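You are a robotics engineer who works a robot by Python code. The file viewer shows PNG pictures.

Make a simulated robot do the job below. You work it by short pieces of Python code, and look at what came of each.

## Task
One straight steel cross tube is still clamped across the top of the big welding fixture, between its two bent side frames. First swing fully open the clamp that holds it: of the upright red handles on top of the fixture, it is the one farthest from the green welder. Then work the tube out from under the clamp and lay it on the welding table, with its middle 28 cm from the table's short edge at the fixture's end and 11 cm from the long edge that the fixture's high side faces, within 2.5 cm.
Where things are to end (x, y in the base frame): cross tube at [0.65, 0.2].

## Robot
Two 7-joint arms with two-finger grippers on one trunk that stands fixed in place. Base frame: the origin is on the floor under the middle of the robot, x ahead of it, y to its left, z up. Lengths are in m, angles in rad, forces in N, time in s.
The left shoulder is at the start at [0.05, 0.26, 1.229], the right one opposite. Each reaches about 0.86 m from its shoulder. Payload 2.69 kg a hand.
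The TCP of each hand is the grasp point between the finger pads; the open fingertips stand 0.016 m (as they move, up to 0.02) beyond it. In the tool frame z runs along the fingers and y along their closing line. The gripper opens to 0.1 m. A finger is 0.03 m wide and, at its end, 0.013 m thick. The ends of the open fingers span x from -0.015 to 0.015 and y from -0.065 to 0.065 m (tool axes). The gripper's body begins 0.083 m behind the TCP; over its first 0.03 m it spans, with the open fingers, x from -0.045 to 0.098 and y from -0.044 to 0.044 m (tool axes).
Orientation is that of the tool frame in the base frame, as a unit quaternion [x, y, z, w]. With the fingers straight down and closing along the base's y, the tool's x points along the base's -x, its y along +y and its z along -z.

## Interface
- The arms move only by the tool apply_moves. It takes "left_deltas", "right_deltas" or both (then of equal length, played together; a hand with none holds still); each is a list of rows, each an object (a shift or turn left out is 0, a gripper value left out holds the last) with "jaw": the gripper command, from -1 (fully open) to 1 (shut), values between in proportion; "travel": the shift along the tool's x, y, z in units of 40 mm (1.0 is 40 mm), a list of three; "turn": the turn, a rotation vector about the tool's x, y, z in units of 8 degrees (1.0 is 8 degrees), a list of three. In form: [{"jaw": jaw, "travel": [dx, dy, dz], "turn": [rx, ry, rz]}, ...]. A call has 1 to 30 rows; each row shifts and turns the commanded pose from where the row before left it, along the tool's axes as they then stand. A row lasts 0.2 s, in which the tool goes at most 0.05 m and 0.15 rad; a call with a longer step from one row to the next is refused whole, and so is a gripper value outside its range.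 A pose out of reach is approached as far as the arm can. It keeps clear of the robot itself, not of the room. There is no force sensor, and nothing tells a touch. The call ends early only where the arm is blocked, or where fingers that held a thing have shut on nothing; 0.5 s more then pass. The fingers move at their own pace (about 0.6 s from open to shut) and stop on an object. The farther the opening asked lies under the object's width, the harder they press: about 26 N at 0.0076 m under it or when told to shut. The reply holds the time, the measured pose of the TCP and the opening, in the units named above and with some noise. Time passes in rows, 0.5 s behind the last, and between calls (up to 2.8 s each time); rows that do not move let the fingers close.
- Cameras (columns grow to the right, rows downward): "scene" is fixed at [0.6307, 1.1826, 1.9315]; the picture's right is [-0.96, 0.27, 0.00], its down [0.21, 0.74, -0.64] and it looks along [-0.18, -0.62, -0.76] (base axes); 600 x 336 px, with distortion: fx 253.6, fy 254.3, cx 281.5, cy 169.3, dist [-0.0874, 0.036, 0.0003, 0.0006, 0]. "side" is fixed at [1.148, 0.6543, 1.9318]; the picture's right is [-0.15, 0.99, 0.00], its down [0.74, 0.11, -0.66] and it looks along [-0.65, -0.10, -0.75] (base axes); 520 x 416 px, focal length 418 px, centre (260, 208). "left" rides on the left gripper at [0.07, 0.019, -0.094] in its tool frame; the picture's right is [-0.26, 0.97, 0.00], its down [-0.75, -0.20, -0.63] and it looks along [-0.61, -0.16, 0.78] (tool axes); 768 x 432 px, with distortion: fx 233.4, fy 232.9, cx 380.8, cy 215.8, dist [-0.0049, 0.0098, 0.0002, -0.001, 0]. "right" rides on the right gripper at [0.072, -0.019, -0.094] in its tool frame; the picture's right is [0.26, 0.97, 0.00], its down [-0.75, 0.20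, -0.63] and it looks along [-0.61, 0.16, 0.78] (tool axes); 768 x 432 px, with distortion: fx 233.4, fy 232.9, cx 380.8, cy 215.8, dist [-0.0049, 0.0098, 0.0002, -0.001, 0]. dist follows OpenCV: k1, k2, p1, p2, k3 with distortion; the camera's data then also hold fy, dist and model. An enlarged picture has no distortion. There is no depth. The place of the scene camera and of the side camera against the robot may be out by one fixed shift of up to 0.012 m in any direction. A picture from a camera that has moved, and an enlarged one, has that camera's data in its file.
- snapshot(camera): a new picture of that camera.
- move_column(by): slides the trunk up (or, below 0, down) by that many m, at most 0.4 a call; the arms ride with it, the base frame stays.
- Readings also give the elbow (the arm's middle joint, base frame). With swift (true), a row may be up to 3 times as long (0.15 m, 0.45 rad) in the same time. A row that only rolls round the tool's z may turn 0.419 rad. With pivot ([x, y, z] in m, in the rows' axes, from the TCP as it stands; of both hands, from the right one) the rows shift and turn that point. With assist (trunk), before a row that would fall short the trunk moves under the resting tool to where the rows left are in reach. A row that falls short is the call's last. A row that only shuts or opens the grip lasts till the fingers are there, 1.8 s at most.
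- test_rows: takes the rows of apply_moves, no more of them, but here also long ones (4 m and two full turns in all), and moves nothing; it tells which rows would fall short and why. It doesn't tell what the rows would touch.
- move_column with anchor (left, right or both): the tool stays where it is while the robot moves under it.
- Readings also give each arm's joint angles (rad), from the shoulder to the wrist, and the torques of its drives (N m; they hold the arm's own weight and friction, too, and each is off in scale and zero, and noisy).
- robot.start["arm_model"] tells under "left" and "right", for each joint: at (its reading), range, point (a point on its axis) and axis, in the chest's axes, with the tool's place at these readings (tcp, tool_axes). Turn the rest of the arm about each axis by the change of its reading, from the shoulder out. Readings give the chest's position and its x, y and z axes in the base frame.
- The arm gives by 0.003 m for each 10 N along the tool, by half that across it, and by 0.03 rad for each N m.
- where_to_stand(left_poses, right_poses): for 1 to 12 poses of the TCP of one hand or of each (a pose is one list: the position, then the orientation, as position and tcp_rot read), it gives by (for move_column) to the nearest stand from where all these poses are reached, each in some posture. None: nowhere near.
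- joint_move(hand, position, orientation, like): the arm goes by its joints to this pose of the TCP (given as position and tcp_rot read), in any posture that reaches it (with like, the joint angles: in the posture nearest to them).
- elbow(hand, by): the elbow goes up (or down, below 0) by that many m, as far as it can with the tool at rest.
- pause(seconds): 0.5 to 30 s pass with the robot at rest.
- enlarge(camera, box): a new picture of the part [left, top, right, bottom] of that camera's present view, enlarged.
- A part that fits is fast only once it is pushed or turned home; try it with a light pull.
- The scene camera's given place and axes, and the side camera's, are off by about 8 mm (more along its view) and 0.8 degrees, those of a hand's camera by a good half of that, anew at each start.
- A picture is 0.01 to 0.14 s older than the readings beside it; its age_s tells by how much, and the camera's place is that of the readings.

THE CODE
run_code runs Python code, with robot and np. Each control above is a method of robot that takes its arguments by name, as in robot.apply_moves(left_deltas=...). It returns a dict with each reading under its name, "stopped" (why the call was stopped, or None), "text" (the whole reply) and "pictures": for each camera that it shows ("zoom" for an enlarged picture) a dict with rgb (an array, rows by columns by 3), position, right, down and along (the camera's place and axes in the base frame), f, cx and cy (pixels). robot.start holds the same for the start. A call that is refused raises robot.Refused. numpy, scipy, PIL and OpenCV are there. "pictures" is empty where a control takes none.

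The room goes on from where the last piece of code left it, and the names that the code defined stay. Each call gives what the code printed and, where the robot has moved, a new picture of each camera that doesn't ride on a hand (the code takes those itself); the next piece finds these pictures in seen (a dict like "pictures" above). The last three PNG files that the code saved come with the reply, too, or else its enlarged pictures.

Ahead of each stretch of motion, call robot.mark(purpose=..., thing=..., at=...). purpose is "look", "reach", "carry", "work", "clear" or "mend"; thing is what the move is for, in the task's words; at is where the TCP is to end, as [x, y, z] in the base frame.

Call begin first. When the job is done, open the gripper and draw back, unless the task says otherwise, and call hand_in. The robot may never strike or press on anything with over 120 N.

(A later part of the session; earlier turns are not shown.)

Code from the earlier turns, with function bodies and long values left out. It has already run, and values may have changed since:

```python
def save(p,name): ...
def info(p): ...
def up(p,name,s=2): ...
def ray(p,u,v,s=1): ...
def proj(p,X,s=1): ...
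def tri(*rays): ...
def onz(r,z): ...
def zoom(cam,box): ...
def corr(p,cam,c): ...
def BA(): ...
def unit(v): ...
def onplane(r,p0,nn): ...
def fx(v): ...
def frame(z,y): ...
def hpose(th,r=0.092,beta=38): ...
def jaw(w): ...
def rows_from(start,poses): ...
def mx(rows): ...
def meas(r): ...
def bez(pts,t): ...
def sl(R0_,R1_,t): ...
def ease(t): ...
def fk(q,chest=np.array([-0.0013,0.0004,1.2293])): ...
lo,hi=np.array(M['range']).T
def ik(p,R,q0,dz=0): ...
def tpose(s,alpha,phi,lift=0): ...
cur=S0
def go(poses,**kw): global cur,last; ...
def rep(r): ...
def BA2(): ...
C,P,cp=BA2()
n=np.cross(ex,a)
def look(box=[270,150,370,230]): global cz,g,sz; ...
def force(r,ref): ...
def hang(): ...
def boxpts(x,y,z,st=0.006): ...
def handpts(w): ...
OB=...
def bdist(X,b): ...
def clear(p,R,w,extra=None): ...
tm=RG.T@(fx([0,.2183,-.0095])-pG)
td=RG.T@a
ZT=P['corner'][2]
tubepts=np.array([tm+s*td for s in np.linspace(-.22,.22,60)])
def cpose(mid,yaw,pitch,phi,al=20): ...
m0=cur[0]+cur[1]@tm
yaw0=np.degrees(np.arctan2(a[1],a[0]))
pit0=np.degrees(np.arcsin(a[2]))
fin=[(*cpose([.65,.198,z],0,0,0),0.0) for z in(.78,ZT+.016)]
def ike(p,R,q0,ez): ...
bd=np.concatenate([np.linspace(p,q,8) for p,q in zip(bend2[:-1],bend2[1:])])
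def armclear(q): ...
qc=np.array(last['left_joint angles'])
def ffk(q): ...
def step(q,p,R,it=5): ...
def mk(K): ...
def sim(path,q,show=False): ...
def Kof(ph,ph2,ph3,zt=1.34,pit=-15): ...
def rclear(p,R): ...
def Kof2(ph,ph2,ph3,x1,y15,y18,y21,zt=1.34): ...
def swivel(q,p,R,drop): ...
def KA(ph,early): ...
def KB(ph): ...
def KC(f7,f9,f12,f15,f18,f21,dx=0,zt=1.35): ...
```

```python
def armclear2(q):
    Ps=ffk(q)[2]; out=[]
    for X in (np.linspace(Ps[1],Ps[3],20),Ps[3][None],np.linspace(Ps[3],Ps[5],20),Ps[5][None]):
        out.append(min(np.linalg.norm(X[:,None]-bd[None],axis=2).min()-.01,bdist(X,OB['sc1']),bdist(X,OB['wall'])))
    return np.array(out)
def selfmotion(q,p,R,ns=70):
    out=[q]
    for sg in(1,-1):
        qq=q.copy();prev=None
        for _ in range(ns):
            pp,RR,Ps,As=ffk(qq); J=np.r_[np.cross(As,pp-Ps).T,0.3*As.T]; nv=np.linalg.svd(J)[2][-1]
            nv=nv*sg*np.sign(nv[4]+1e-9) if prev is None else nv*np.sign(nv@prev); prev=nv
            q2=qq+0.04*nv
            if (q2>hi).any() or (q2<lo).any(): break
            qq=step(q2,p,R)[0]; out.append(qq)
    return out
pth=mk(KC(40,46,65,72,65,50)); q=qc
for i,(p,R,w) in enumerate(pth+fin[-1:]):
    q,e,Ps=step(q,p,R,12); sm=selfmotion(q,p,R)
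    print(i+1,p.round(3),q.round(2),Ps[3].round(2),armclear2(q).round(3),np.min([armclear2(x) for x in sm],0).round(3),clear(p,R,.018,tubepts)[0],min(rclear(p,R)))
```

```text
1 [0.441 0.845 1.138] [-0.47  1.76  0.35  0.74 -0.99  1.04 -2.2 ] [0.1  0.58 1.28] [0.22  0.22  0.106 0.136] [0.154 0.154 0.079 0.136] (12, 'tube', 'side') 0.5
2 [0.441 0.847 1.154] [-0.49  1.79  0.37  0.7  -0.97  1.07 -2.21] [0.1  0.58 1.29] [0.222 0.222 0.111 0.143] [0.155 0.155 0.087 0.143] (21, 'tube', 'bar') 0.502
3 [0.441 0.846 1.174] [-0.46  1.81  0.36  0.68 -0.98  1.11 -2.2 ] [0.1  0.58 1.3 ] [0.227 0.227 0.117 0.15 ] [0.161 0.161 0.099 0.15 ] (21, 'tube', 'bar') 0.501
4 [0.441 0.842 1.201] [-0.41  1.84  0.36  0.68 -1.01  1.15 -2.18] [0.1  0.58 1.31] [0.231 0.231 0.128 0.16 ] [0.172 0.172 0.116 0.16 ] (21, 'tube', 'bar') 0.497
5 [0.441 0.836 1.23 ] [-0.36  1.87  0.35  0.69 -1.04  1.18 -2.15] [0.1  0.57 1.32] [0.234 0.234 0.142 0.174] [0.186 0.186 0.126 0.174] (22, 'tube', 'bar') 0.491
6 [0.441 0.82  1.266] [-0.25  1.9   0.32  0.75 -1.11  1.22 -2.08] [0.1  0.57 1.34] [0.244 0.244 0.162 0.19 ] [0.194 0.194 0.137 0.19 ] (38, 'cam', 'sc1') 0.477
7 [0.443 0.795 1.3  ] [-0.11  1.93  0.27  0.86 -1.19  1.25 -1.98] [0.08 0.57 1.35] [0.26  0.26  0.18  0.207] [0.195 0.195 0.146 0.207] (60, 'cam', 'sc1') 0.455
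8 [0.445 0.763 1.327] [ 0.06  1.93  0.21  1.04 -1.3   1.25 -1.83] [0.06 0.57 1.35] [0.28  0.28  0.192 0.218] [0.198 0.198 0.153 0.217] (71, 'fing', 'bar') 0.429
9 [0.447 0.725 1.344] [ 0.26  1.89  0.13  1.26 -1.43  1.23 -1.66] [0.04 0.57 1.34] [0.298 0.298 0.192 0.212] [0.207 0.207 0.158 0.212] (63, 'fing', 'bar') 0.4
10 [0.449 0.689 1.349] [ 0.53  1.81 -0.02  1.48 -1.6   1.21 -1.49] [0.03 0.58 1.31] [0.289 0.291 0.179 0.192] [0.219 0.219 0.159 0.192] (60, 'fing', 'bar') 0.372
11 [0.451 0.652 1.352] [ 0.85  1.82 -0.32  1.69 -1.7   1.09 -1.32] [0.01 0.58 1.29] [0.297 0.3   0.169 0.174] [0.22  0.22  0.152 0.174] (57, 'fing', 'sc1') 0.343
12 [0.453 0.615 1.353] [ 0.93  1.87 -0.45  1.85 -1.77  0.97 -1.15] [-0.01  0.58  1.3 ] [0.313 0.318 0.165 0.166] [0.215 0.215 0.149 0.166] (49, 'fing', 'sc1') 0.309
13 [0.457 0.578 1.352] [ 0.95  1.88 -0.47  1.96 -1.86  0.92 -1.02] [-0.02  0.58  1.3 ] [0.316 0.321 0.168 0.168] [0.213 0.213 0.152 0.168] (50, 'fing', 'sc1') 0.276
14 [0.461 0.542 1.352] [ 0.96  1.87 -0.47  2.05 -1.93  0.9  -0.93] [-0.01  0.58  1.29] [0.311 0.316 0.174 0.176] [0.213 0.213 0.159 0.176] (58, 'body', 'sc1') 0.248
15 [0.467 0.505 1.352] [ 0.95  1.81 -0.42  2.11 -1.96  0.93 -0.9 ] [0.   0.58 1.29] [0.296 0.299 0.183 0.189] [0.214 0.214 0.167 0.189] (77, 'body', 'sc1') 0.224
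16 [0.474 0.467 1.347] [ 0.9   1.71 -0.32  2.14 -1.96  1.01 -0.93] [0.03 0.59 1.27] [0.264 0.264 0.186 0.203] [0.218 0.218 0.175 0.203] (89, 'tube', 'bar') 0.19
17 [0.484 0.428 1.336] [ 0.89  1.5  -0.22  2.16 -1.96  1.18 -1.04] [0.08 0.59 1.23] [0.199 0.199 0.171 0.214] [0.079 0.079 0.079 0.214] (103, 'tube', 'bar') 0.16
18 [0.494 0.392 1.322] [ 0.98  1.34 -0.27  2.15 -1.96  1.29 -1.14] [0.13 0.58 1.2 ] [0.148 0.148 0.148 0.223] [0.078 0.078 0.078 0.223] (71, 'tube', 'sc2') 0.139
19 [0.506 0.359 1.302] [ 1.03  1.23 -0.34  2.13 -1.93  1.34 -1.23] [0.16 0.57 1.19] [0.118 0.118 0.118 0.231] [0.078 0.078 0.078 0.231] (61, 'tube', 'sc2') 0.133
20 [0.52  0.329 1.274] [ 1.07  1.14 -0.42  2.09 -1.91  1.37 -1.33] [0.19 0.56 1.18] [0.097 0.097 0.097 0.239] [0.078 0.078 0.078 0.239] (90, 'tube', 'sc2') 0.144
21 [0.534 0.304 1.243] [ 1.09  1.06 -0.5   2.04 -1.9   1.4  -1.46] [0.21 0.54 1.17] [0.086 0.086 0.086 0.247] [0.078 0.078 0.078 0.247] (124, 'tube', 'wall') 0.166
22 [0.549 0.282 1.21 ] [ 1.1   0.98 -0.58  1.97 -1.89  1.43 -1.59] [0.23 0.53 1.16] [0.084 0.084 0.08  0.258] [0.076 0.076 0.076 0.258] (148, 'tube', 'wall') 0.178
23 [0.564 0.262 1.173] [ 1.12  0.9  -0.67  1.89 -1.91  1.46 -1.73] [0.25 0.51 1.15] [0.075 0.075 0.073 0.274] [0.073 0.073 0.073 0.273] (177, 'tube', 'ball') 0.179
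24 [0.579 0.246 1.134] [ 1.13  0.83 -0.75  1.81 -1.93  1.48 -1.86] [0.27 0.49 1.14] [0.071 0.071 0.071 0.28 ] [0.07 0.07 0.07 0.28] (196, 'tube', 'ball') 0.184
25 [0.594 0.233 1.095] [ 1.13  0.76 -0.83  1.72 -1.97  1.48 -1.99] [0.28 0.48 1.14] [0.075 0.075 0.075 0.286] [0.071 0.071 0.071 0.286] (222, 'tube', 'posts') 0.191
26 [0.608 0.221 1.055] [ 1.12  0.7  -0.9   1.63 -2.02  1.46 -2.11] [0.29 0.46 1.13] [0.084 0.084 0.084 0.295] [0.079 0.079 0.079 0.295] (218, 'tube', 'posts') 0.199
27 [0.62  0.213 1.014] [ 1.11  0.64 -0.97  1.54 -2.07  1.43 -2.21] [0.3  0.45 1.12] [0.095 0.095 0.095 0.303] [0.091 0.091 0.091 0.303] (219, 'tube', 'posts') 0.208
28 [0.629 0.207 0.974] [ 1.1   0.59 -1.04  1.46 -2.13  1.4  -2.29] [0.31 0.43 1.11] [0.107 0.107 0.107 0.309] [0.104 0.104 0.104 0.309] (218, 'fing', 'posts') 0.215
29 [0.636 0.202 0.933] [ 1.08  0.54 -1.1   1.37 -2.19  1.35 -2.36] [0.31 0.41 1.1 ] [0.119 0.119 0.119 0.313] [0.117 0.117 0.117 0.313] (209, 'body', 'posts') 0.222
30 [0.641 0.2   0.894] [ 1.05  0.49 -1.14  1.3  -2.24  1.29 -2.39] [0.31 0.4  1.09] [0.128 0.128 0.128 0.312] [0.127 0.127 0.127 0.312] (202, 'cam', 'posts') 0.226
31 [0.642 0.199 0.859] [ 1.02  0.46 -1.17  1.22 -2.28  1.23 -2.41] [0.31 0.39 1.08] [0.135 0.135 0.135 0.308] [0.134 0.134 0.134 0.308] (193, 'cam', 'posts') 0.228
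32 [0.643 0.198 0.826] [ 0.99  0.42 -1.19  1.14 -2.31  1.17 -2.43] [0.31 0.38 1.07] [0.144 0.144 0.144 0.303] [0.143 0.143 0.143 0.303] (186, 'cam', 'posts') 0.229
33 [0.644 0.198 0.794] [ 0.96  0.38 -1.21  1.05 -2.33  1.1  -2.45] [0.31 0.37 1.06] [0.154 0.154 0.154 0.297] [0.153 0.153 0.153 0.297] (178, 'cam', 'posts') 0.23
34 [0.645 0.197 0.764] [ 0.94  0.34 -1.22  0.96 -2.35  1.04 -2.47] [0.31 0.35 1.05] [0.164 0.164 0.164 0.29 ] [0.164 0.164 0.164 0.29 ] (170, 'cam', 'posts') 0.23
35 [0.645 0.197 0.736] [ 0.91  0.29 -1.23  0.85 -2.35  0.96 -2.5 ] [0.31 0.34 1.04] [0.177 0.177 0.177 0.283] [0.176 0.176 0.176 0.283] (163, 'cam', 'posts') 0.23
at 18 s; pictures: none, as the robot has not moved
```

```python
def KD(f12,f15,f18,z18=1.335,y18=.385,zt=1.35): return [[0,*m0,yaw0,pit0,40],[2,*(m0+0.028*n),yaw0,pit0,40],
    [5,0.443,0.84,1.225,90,-14,40],[7,0.445,0.80,1.295,90,-11,40],[9,0.45,0.73,zt-.01,90,-7,46],
    [12,0.457,0.62,zt,88,-2,f12],[15,0.472,0.505,zt,79,0,f15],[18,0.508,y18,z18,61,0,f18],[21,0.565,0.28,z18-.025,44,0,f18*.73],[24,0.62,0.215,1.245,27,0,f18*.45],[27,0.648,0.198,1.135,12,0,f18*.2],[30,0.65,0.198,1.005,2,0,f18*.04],[33,0.65,0.198,0.875,0,0,0],[37,0.65,0.198,0.76,0,0,0]]
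for prm in [(65,72,65),(65,72,68),(67,75,70),(62,68,63),(60,66,60),(67,75,70,1.325)]:
    pth=mk(KD(*prm)); q=qc; cl=[];mm=0;qs=[]
    for p,R,w in pth+fin[-1:]:
        q,e,Ps=step(q,p,R,12); cl.append(armclear2(q).min()); mm=max(mm,e); qs.append(q)
    print(prm,qs[14][:3].round(2),qs[17][:3].round(2),qs[22][:3].round(2),q.round(2),round(mm,4),round(min(cl[10:]),3),np.round(mx(rows_from(cur,pth)),3),robot.test_rows(left_deltas=rows_from(cur,pth[:29]+fin[-1:]))['text'][:100])
pth=mk(KD(67,75,70)); q=qc
for i,(p,R,w) in enumerate(pth+fin[-1:]):
    q,e,Ps=step(q,p,R,12); sm=selfmotion(q,p,R)
    if i>6: print(i+1,p.round(3),q.round(2),Ps[3].round(2),armclear2(q).min().round(3),np.min([armclear2(x) for x in sm]).round(3),clear(p,R,.018,tubepts)[0],min(rclear(p,R)))
```

```text
(65, 72, 65) [ 0.95  1.81 -0.42] [ 1.08  1.24 -0.31] [ 1.46  0.67 -0.75] [ 0.93  0.3  -1.28  0.85 -2.31  0.95 -2.48] 0.0003 0.077 [37.     0.045  0.149] every row is in reach
(65, 72, 68) [ 0.95  1.81 -0.42] [ 1.03  1.29 -0.29] [ 1.45  0.68 -0.75] [ 0.94  0.3  -1.29  0.85 -2.3   0.94 -2.48] 0.0003 0.075 [37.     0.045  0.157] every row is in reach
(67, 75, 70) [ 1.    1.84 -0.5 ] [ 1.02  1.35 -0.33] [ 1.45  0.7  -0.77] [ 0.95  0.3  -1.31  0.85 -2.29  0.94 -2.47] 0.0003 0.076 [37.     0.045  0.159] every row is in reach
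(62, 68, 63) [ 0.87  1.77 -0.29] [ 1.1   1.19 -0.29] [ 1.46  0.65 -0.73] [ 0.93  0.3  -1.26  0.85 -2.33  0.95 -2.49] 0.0003 0.076 [37.     0.045  0.149] every row is in reach
(60, 66, 60) [ 0.81  1.74 -0.21] [0.11 1.97 0.34] [-0.6   2.49  0.78] [-1.15  2.57  0.43  1.75 -1.85  0.34 -1.82] 0.2039 0.17 [37.     0.045  0.144] left hand would fall short: row 28, 29, 30 (row 28: joint 1, 2 at its end (1 is at the shoulder); sh
(67, 75, 70, 1.325) [ 1.    1.84 -0.5 ] [ 0.99  1.4  -0.34] [ 1.45  0.71 -0.77] [ 0.95  0.3  -1.32  0.85 -2.29  0.94 -2.47] 0.0003 0.075 [37.     0.045  0.159] every row is in reach
8 [0.445 0.763 1.327] [ 0.06  1.93  0.21  1.04 -1.3   1.25 -1.84] [0.06 0.57 1.35] 0.192 0.153 (71, 'fing', 'bar') 0.429
9 [0.447 0.725 1.344] [ 0.26  1.89  0.13  1.26 -1.43  1.23 -1.66] [0.04 0.57 1.34] 0.192 0.158 (63, 'fing', 'bar') 0.4
10 [0.449 0.689 1.349] [ 0.55  1.8  -0.03  1.49 -1.61  1.21 -1.49] [0.03 0.58 1.31] 0.178 0.159 (60, 'fing', 'bar') 0.372
11 [0.451 0.652 1.352] [ 0.88  1.83 -0.37  1.7  -1.7   1.06 -1.31] [0.   0.58 1.29] 0.167 0.151 (57, 'fing', 'sc1') 0.343
12 [0.453 0.615 1.352] [ 0.96  1.89 -0.49  1.87 -1.79  0.91 -1.12] [-0.02  0.58  1.3 ] 0.161 0.146 (48, 'fing', 'sc1') 0.308
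13 [0.456 0.577 1.352] [ 0.98  1.9  -0.53  1.99 -1.89  0.86 -0.98] [-0.02  0.58  1.3 ] 0.163 0.15 (49, 'fing', 'sc1') 0.273
14 [0.461 0.539 1.352] [ 1.    1.89 -0.54  2.08 -1.97  0.83 -0.88] [-0.02  0.58  1.29] 0.171 0.157 (55, 'body', 'sc1') 0.244
15 [0.467 0.5   1.352] [ 1.    1.84 -0.5   2.14 -2.01  0.85 -0.84] [-0.01  0.58  1.29] 0.181 0.166 (77, 'body', 'sc1') 0.219
16 [0.476 0.461 1.349] [ 0.96  1.74 -0.41  2.17 -1.99  0.91 -0.88] [0.02 0.59 1.27] 0.186 0.173 (93, 'tube', 'bar') 0.184
17 [0.488 0.421 1.344] [ 0.94  1.56 -0.32  2.17 -1.97  1.03 -0.99] [0.07 0.59 1.24] 0.175 0.081 (104, 'tube', 'sc2') 0.152
18 [0.502 0.382 1.337] [ 1.02  1.35 -0.33  2.15 -1.96  1.17 -1.11] [0.13 0.58 1.21] 0.153 0.078 (70, 'tube', 'sc2') 0.128
19 [0.519 0.345 1.331] [ 1.15  1.18 -0.42  2.09 -1.95  1.31 -1.21] [0.18 0.56 1.19] 0.108 0.074 (81, 'tube', 'sc2') 0.109
20 [0.539 0.309 1.323] [ 1.28  1.02 -0.53  1.99 -1.94  1.44 -1.31] [0.23 0.54 1.2 ] 0.091 0.07 (123, 'tube', 'sc2') 0.1
21 [0.559 0.278 1.313] [ 1.37  0.89 -0.62  1.88 -1.92  1.53 -1.43] [0.26 0.51 1.2 ] 0.076 0.072 (165, 'tube', 'sc2') 0.101
22 [0.579 0.252 1.297] [ 1.42  0.79 -0.69  1.76 -1.9   1.58 -1.55] [0.29 0.49 1.21] 0.084 0.084 (203, 'tube', 'sc2') 0.113
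23 [0.599 0.229 1.275] [ 1.45  0.7  -0.77  1.65 -1.9   1.61 -1.68] [0.31 0.46 1.21] 0.103 0.103 (219, 'tube', 'ball') 0.135
24 [0.614 0.214 1.249] [ 1.47  0.64 -0.83  1.55 -1.9   1.63 -1.81] [0.32 0.45 1.22] 0.12 0.119 (235, 'tube', 'ball') 0.161
25 [0.627 0.206 1.217] [ 1.46  0.59 -0.89  1.47 -1.91  1.64 -1.95] [0.33 0.43 1.21] 0.132 0.13 (251, 'tube', 'ball') 0.174
26 [0.637 0.2   1.18 ] [ 1.45  0.56 -0.95  1.42 -1.93  1.63 -2.07] [0.34 0.42 1.21] 0.141 0.138 (265, 'tube', 'ball') 0.178
27 [0.643 0.197 1.139] [ 1.41  0.54 -1.01  1.39 -1.96  1.61 -2.17] [0.34 0.42 1.19] 0.143 0.14 (280, 'tube', 'ball') 0.181
28 [0.644 0.197 1.098] [ 1.37  0.53 -1.06  1.39 -2.    1.58 -2.24] [0.34 0.41 1.18] 0.141 0.139 (278, 'fing', 'posts') 0.19
29 [0.644 0.197 1.054] [ 1.32  0.53 -1.12  1.38 -2.05  1.54 -2.31] [0.34 0.41 1.17] 0.139 0.138 (255, 'fing', 'posts') 0.208
30 [0.645 0.197 1.009] [ 1.27  0.52 -1.16  1.37 -2.1   1.48 -2.34] [0.33 0.41 1.15] 0.137 0.136 (239, 'fing', 'posts') 0.23
31 [0.645 0.197 0.964] [ 1.21  0.51 -1.2   1.35 -2.15  1.41 -2.36] [0.33 0.41 1.13] 0.135 0.135 (225, 'cam', 'posts') 0.23
32 [0.645 0.197 0.919] [ 1.15  0.49 -1.23  1.3  -2.19  1.33 -2.37] [0.33 0.4  1.11] 0.136 0.136 (211, 'cam', 'posts') 0.23
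33 [0.645 0.197 0.879] [ 1.1   0.47 -1.26  1.24 -2.23  1.25 -2.38] [0.32 0.39 1.1 ] 0.139 0.139 (201, 'cam', 'posts') 0.23
34 [0.645 0.197 0.846] [ 1.06  0.45 -1.28  1.18 -2.25  1.19 -2.39] [0.32 0.39 1.09] 0.143 0.143 (192, 'cam', 'posts') 0.23
35 [0.645 0.197 0.815] [ 1.02  0.42 -1.29  1.11 -2.27  1.12 -2.4 ] [0.32 0.38 1.07] 0.149 0.149 (184, 'cam', 'posts') 0.23
36 [0.645 0.197 0.787] [ 0.99  0.38 -1.3   1.03 -2.28  1.06 -2.42] [0.32 0.37 1.06] 0.156 0.156 (176, 'cam', 'posts') 0.23
37 [0.645 0.197 0.764] [ 0.97  0.35 -1.31  0.96 -2.29  1.01 -2.44] [0.31 0.36 1.06] 0.164 0.164 (170, 'cam', 'posts') 0.23
38 [0.645 0.197 0.736] [ 0.95  0.3  -1.31  0.85 -2.29  0.94 -2.47] [0.31 0.34 1.05] 0.176 0.176 (163, 'cam', 'posts') 0.23
at 18 s; pictures: scene, side
```

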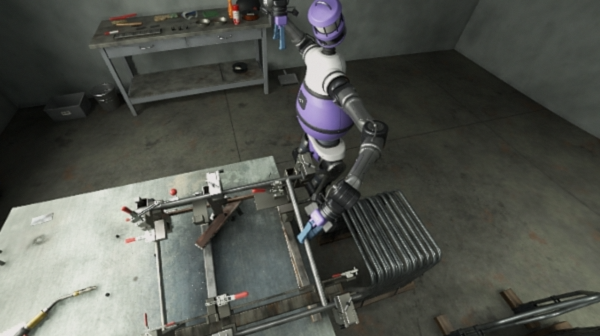

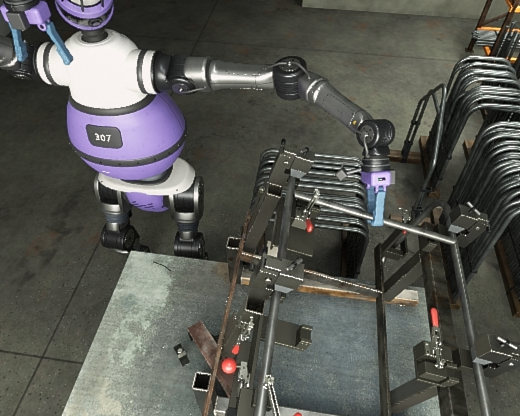

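```python
pth=mk(KD(65,72,65))
robot.mark(purpose='work',thing='cross tube',at=[float(x) for x in pth[5][0]])
go(pth[:6])
gg1=zoom('left',[280,100,480,280]); up(gg1,'z1.png')
sz=zoom('side',[240,20,400,148]); up(sz,'z2.png'); c=corr(sz,'side',C); el=np.array(last['left_elbow']); print(proj(c,el,2),2*sz['f']/((el-c['position'])@c['along']))
print('angle',hang())
print(robot.test_rows(left_deltas=rows_from(cur,pth[6:35]+fin[-1:]))['text'])
```

```text
t 20.1 stop None pos [0.4418 0.8204 1.2657] err mm [0.6 0.2 0.2] rot err deg [ 0.02  0.37 -0.17] w 0.0172
 q [-0.255, 1.916, 0.295, 0.737, -1.08, 1.218, -2.091] tau [10.52, 29.26, 7.77, -1.41, 0.54, -1.05, -0.07] elbow [0.0968, 0.5674, 1.3361] chest [-0.0002, 0.0008, 1.2304]
[291.8797 244.895 ] 2412.448147542735
angle 61.707044722593096
every row is in reach
at 20 s; pictures: scene, side, z1.png, z2.png
```

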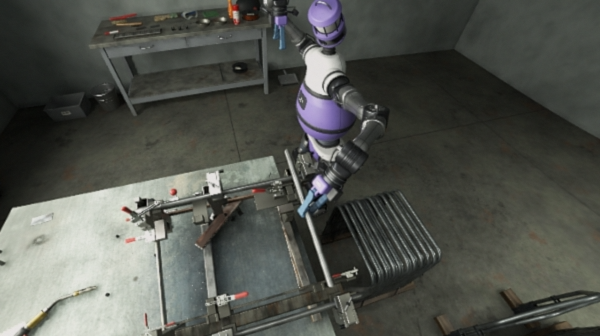

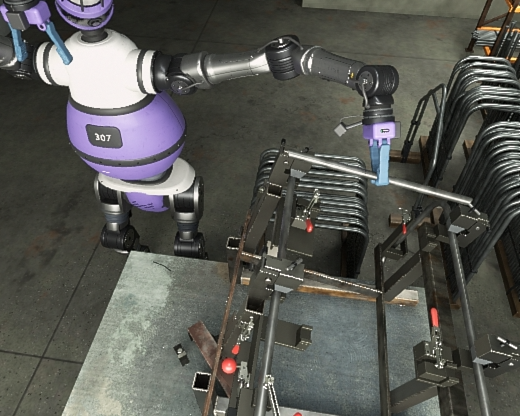

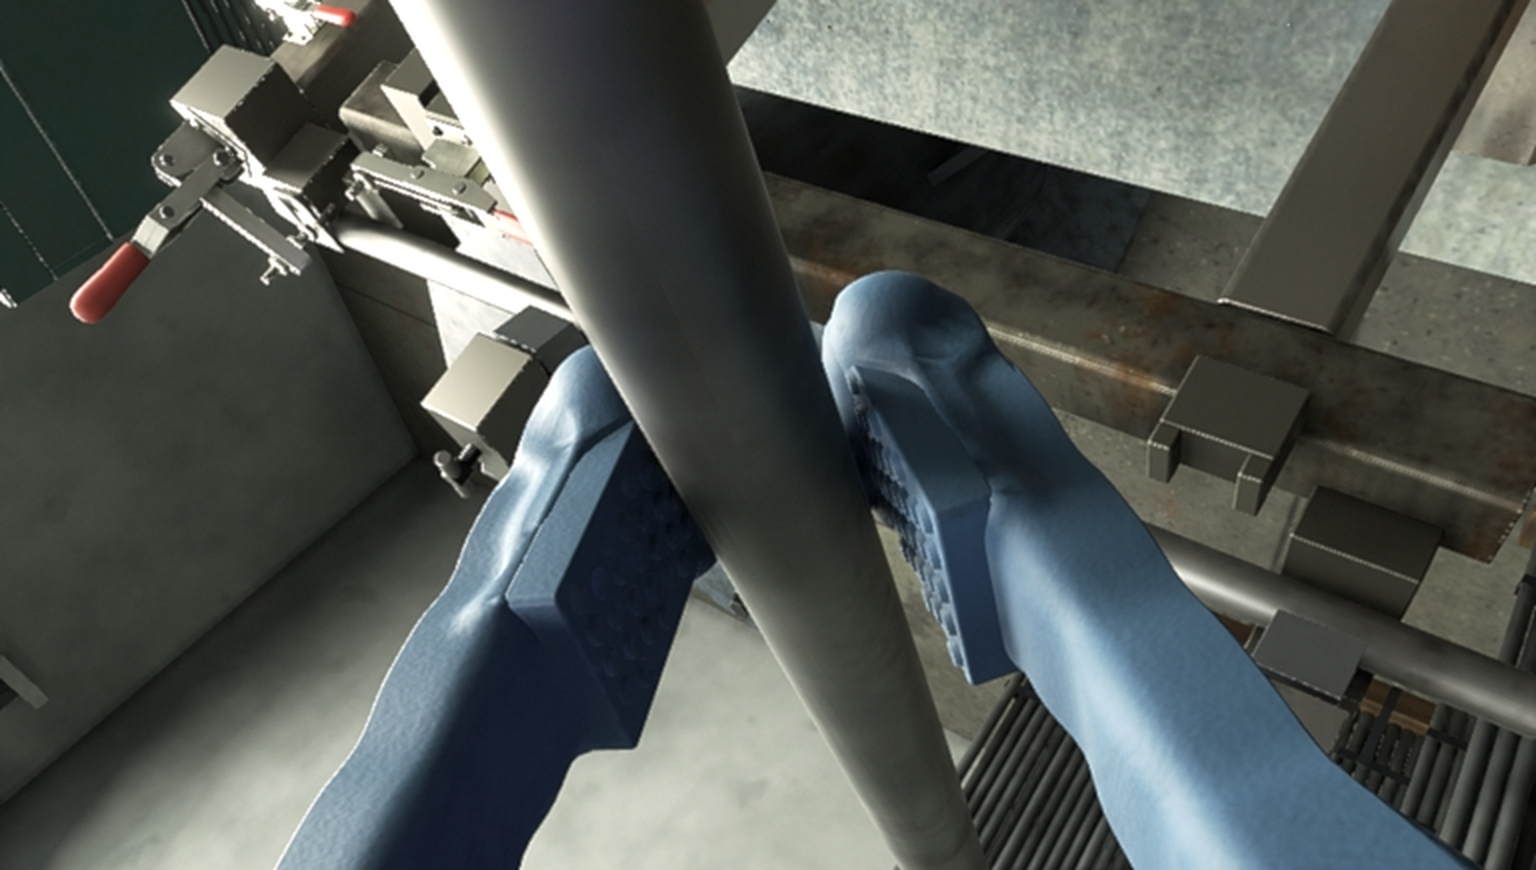

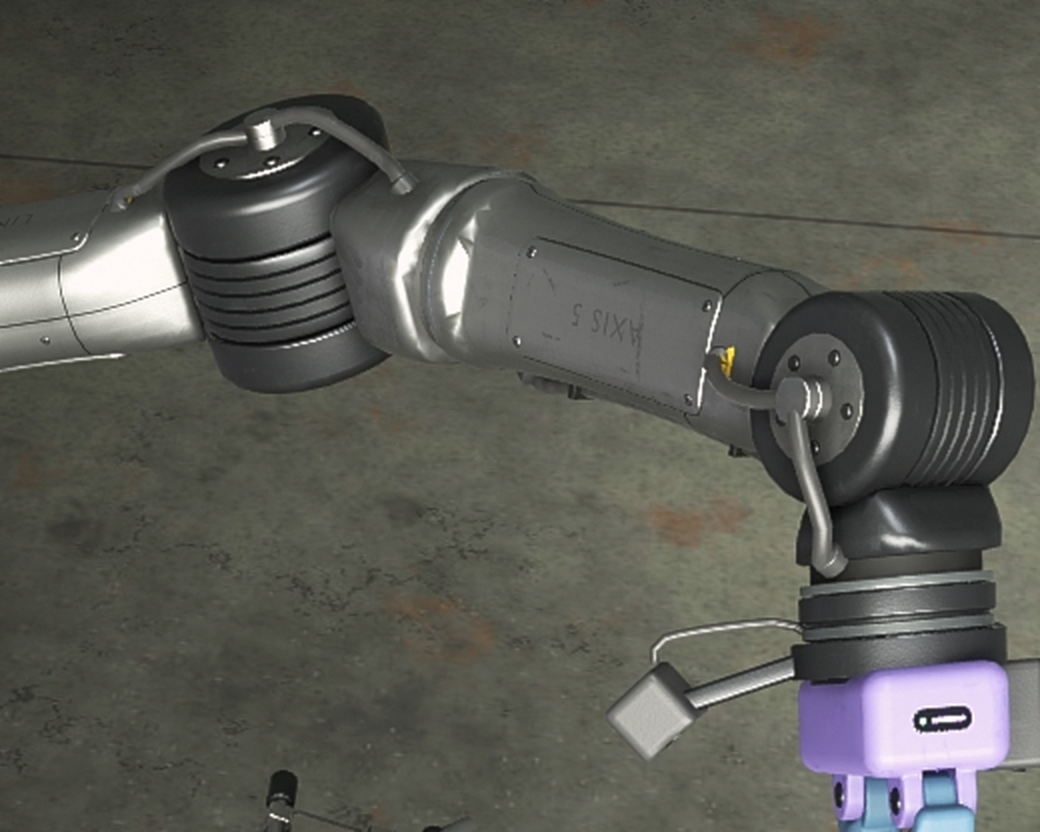

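```python
pfin=cpose([.65,.198,ZT+.016],0,0,0)
robot.mark(purpose='carry',thing='cross tube',at=[float(x) for x in pfin[0]])
go(pth[6:36])
print('angle',hang())
g=robot.snapshot(camera='left')['pictures']['left']; up(g,'z1.png')
sz=zoom('side',[20,220,265,416]); up(sz,'z2.png')
rz=zoom('right',[340,70,520,270]); up(rz,'z3.png')
```

```text
t 26.7 stop None pos [0.6436 0.1981 0.7853] err mm [-1.   0.7 -2.1] rot err deg [0.11 0.08 0.02] w 0.0172
 q [0.991, 0.387, -1.304, 1.042, -2.286, 1.061, -2.416] tau [26.12, 2.35, 7.86, 2.48, -0.31, -0.37, -0.03] elbow [0.3173, 0.3694, 1.0637] chest [0.0004, 0.0003, 1.2304]
angle 61.707044722593096
at 27 s; pictures: scene, side, z1.png, z2.png, z3.png
```

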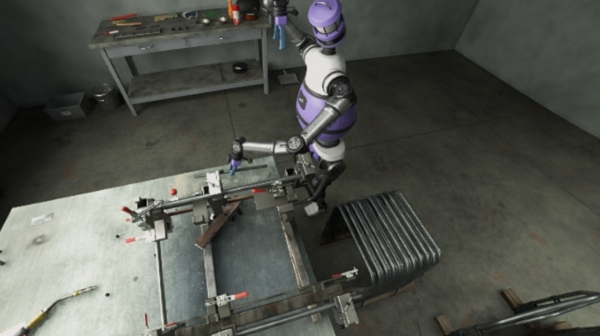

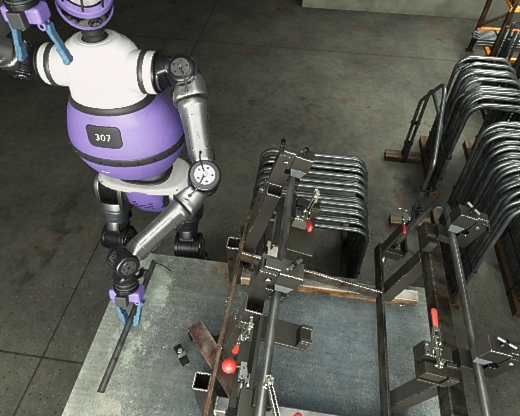

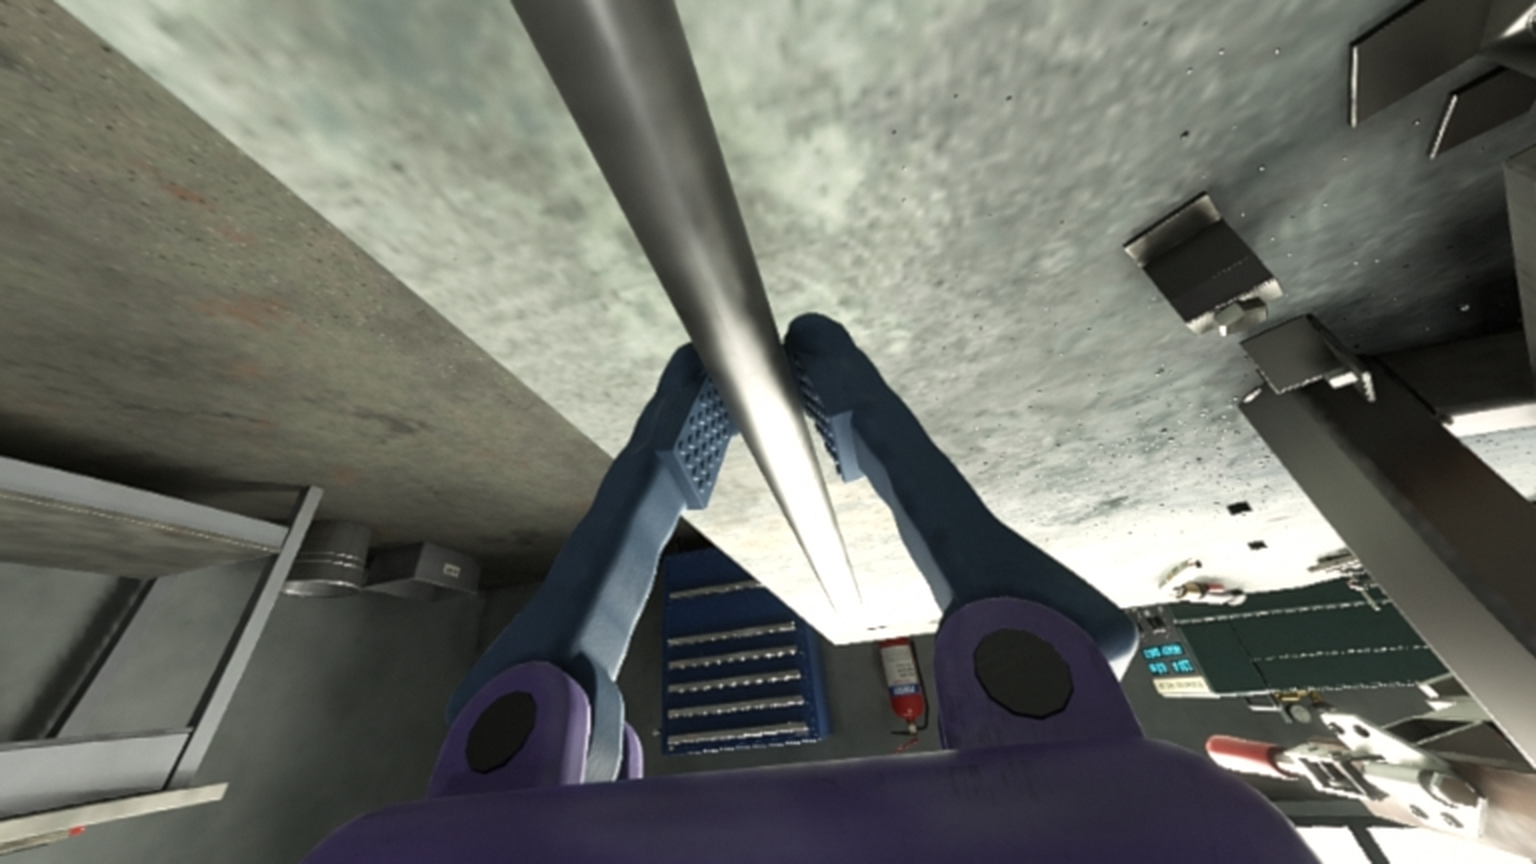

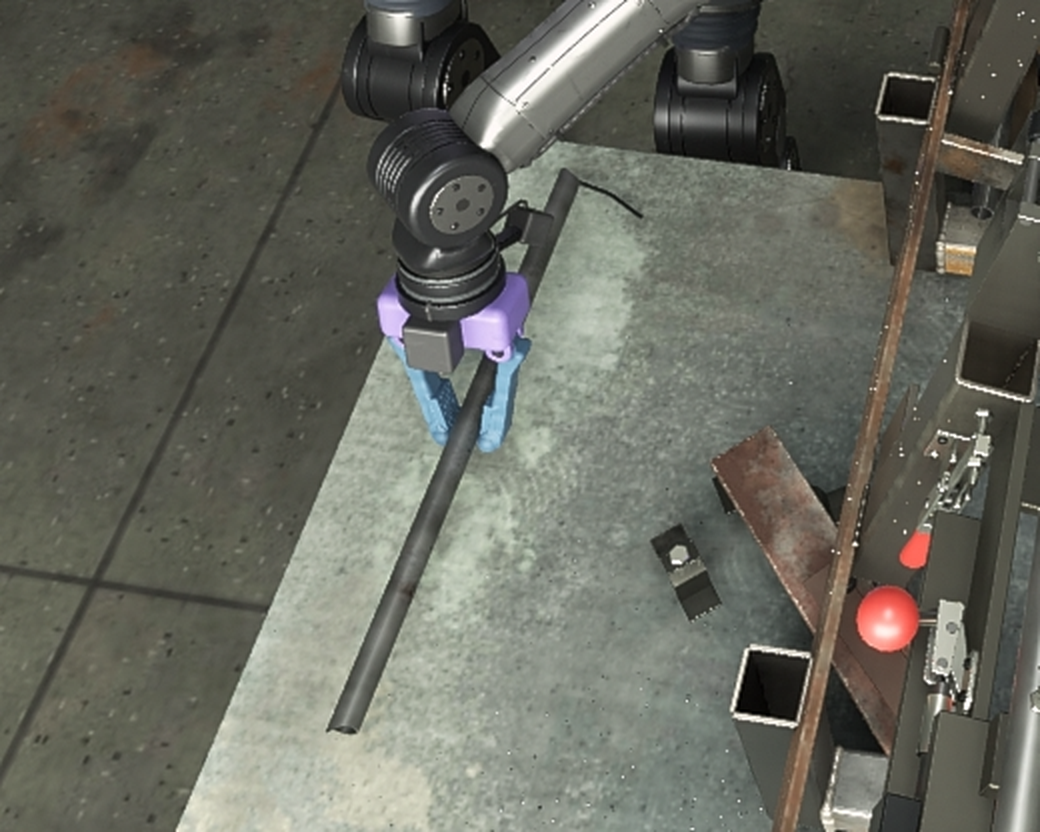

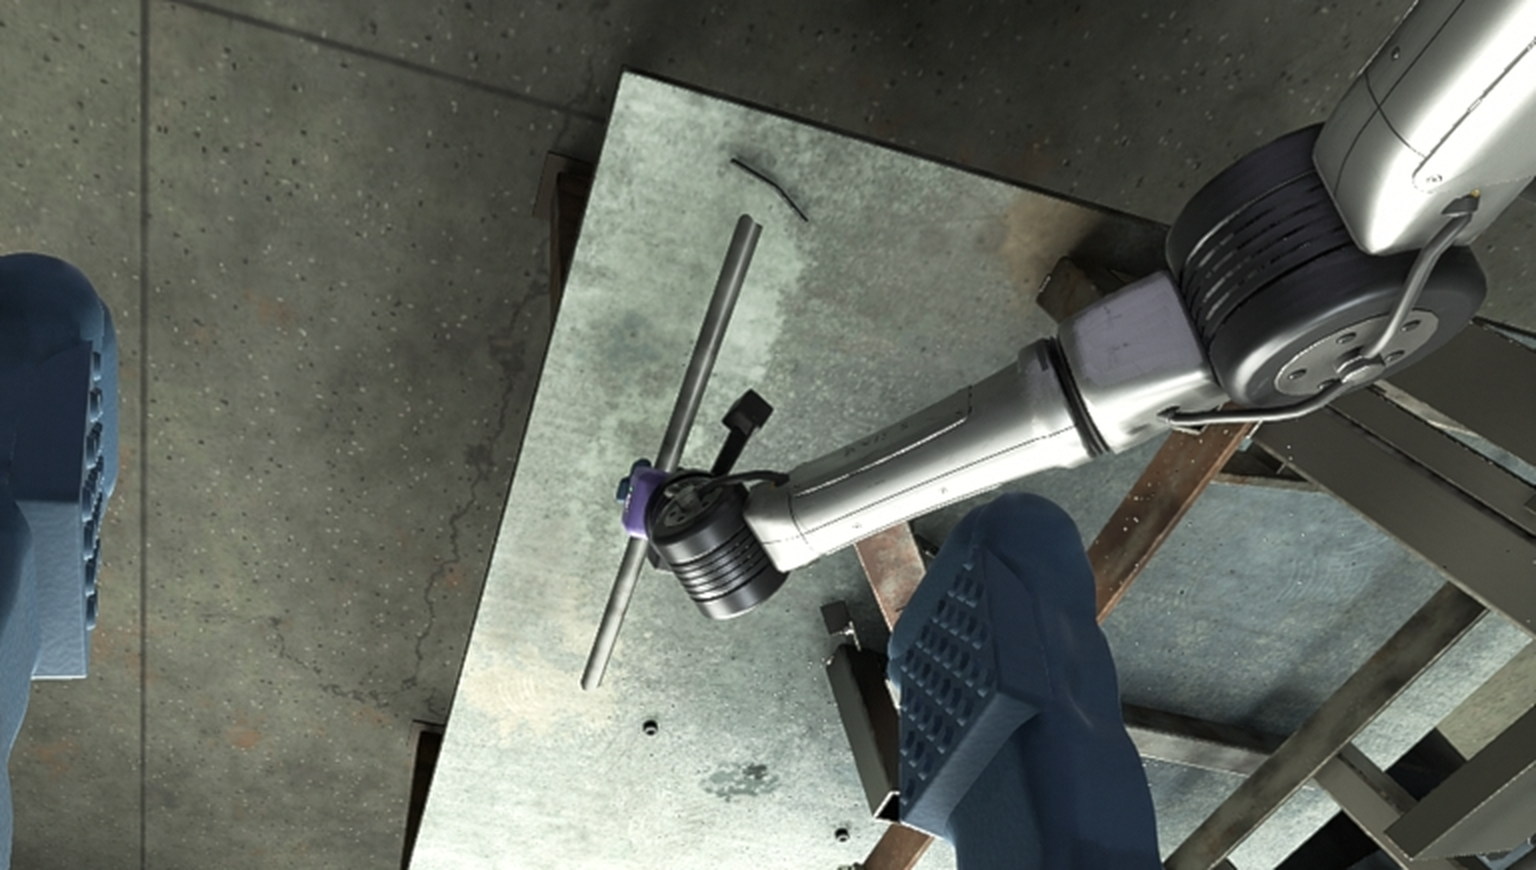

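```python
cs=corr(sz,'side',C); cr=corr(rz,'right',C); cg=corr(g,'left',C)
A_=tri(ray(cs,569,177,2),ray(cr,751,221,2)); B_=tri(ray(cs,344,729,2),ray(cr,591,684,2)); print(A_,B_,(A_[0]+B_[0])/2)
p,R=meas(last); print('model mid',p+R@tm,'dir',R@td)
print('bolt',tri(ray(cs,680,552,2),ray(cp['tl'],918,733,2),ray(cp['tr'],510,800,2)),tri(ray(cs,680,552,2),ray(cg,1243,320,2)))
print('brk corner',tri(ray(cp['tl'],860,691,2),ray(cp['tr'],470,740,2)),tri(ray(cp['tr'],470,740,2),ray(cg,1125,246,2)))
print('edge from left cam',onz(ray(cg,62,2,2),ZT),onz(ray(cg,400,290,2),ZT),onz(ray(cg,608,455,2),ZT))
print('edge from side',onz(ray(cs,385,345,2),ZT),onz(ray(cs,268,608,2),ZT),onz(ray(cs,177,828,2),ZT))
print('edge from right',onz(ray(cr,624,70,2),ZT),onz(ray(cr,512,485,2),ZT),onz(ray(cr,410,868,2),ZT))
print('nut',tri(ray(cg,1239,508,2),ray(cr,650,728,2)))
```

```text
(array([0.4304, 0.1976, 0.7627]), [0.0005, 0.0005]) (array([0.8561, 0.1989, 0.7989]), [0.0004, 0.0004]) [0.6433 0.1982 0.7808]
model mid [0.649  0.1987 0.7808] dir [ 1.      0.0013 -0.0046]
bolt (array([0.7022, 0.3593, 0.7506]), [0.0004, 0.0002, 0.0006]) (array([0.7023, 0.3589, 0.7502]), [0.0008, 0.0008])
brk corner (array([0.6855, 0.3306, 0.7172]), [0.0, 0.0]) (array([0.6843, 0.3286, 0.7203]), [0.0008, 0.0008])
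edge from left cam [0.5519 0.085  0.7159] [0.6252 0.0806 0.7159] [0.7556 0.0836 0.7159]
edge from side [0.5669 0.0893 0.7159] [0.7676 0.0846 0.7159] [0.9073 0.0857 0.7159]
edge from right [0.3694 0.0865 0.7159] [0.7127 0.0865 0.7159] [1.2822 0.088  0.7159]
nut (array([0.8257, 0.3174, 0.812 ]), [0.0754, 0.0754])
at 27 s; pictures: none, as the robot has not moved
```

```python
gg2=zoom('left',[280,100,480,280]); up(gg2,'z1.png')
c=corr(gg2,'left',C); p,R=meas(last)
print('model',[proj(c,p+R@(tm+s*td),2).round() for s in(-.06,-.03,0,.05,.1)])
d_=unit(B_[0]-A_[0]); m_=(A_[0]+B_[0])/2
print('meas',[proj(c,m_+s*d_,2).round() for s in(-.055,-.03,0,.05,.1)])
s1=zoom('side',[140,245,190,285]); up(s1,'z2.png')
s2=zoom('side',[78,365,128,405]); up(s2,'z3.png')
```

```text
model [array([588.,  54.]), array([715., 337.]), array([791., 508.]), array([868., 679.]), array([914., 781.])]
meas [array([576.,   5.]), array([688., 274.]), array([775., 481.]), array([862., 691.]), array([915., 818.])]
at 27 s; pictures: z1.png, z2.png, z3.png
```

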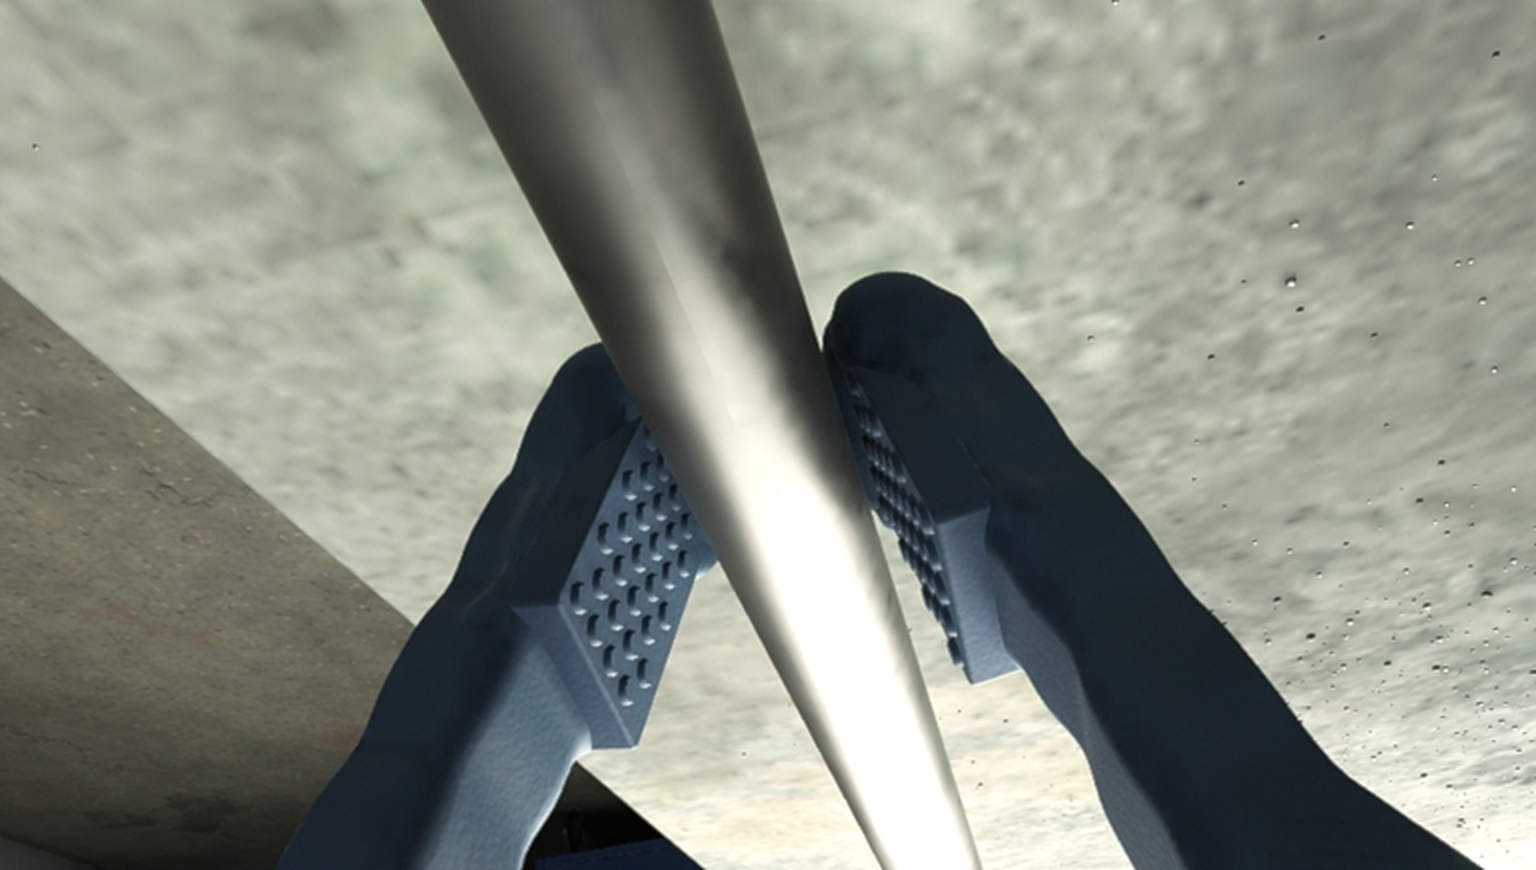

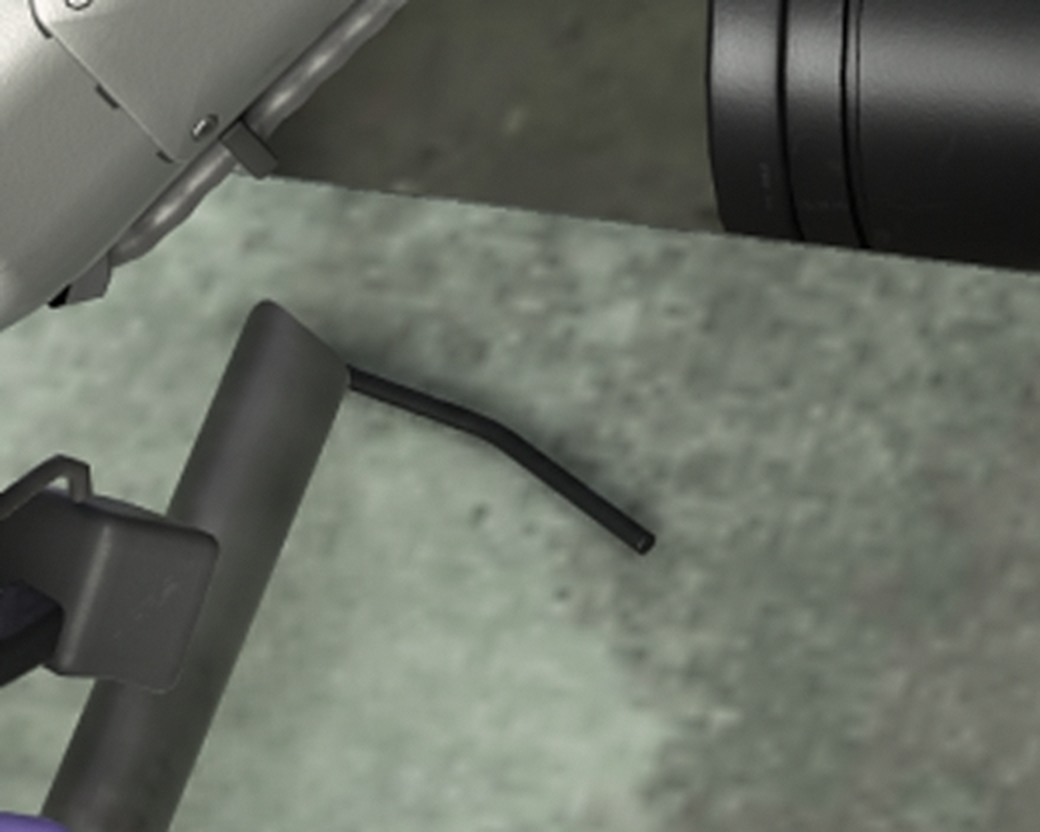

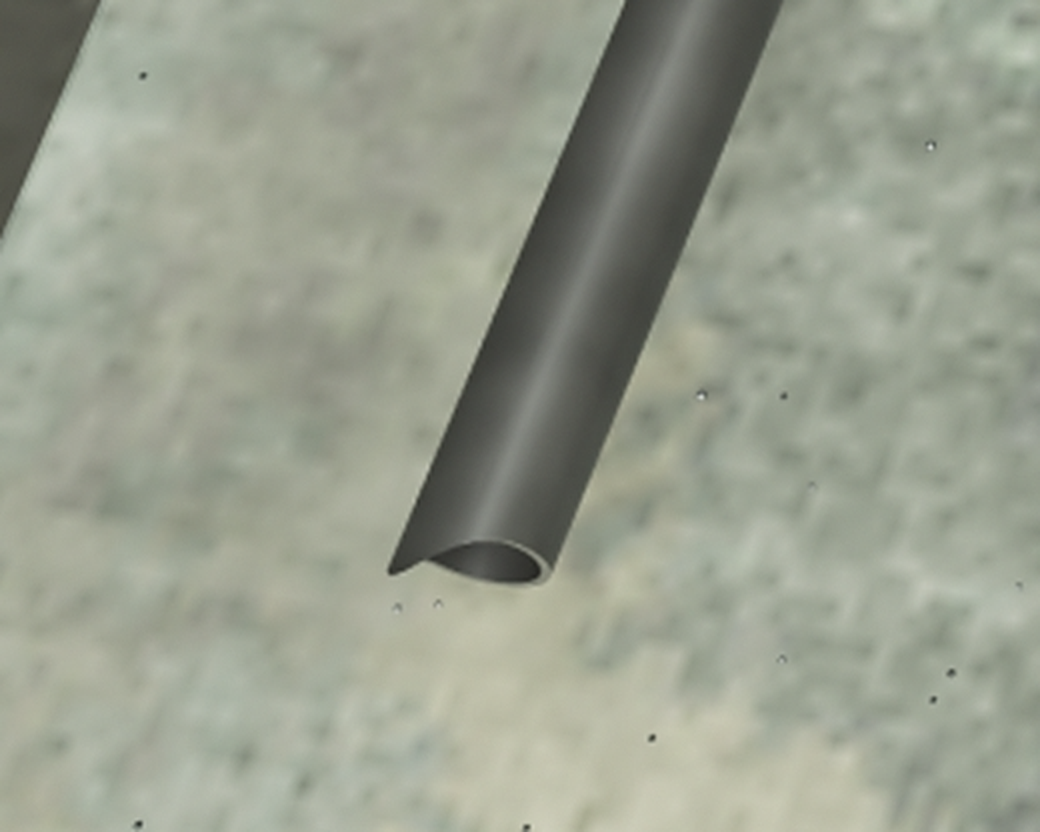

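```python
tm=R.T@(m_-p); td=R.T@d_; al=np.degrees(np.arcsin(td[2])); print(tm,td,al)
ref=last
pe,Re=cpose([.650,.1975,ZT+.0165],0,0,0,al); print(pe)
p0,R0_=cur
robot.mark(purpose='carry',thing='cross tube',at=[float(x) for x in pe])
go([(p0+(pe-p0)*u,sl(R0_,Re,u*1.4),0.0) for u in(.25,.55,.8,.94,1)])
print(force(last,ref))
gg3=zoom('left',[280,100,480,280]); up(gg3,'z1.png')
sz=zoom('side',[20,220,265,416]); up(sz,'z2.png')
rz=zoom('right',[340,70,520,270]); up(rz,'z3.png')
```

```text
[0.0019 0.0001 0.0041] [-0.9656  0.0028  0.26  ] 15.071593160165293
[0.6507 0.1974 0.7368]
t 28.0 stop None pos [0.6481 0.1959 0.7401] err mm [-2.6 -1.5  3.3] rot err deg [ 0.26 -0.1  -0.2 ] w 0.0172
 q [0.986, 0.237, -1.302, 0.716, -2.185, 0.995, -2.597] tau [21.27, -1.2, 4.03, 1.65, 0.15, -0.71, -0.04] elbow [0.3246, 0.317, 1.0546] chest [-0.0009, -0.0006, 1.2289]
[  3.9  -3.9 -14. ]
at 28 s; pictures: scene, side, z1.png, z2.png, z3.png
```

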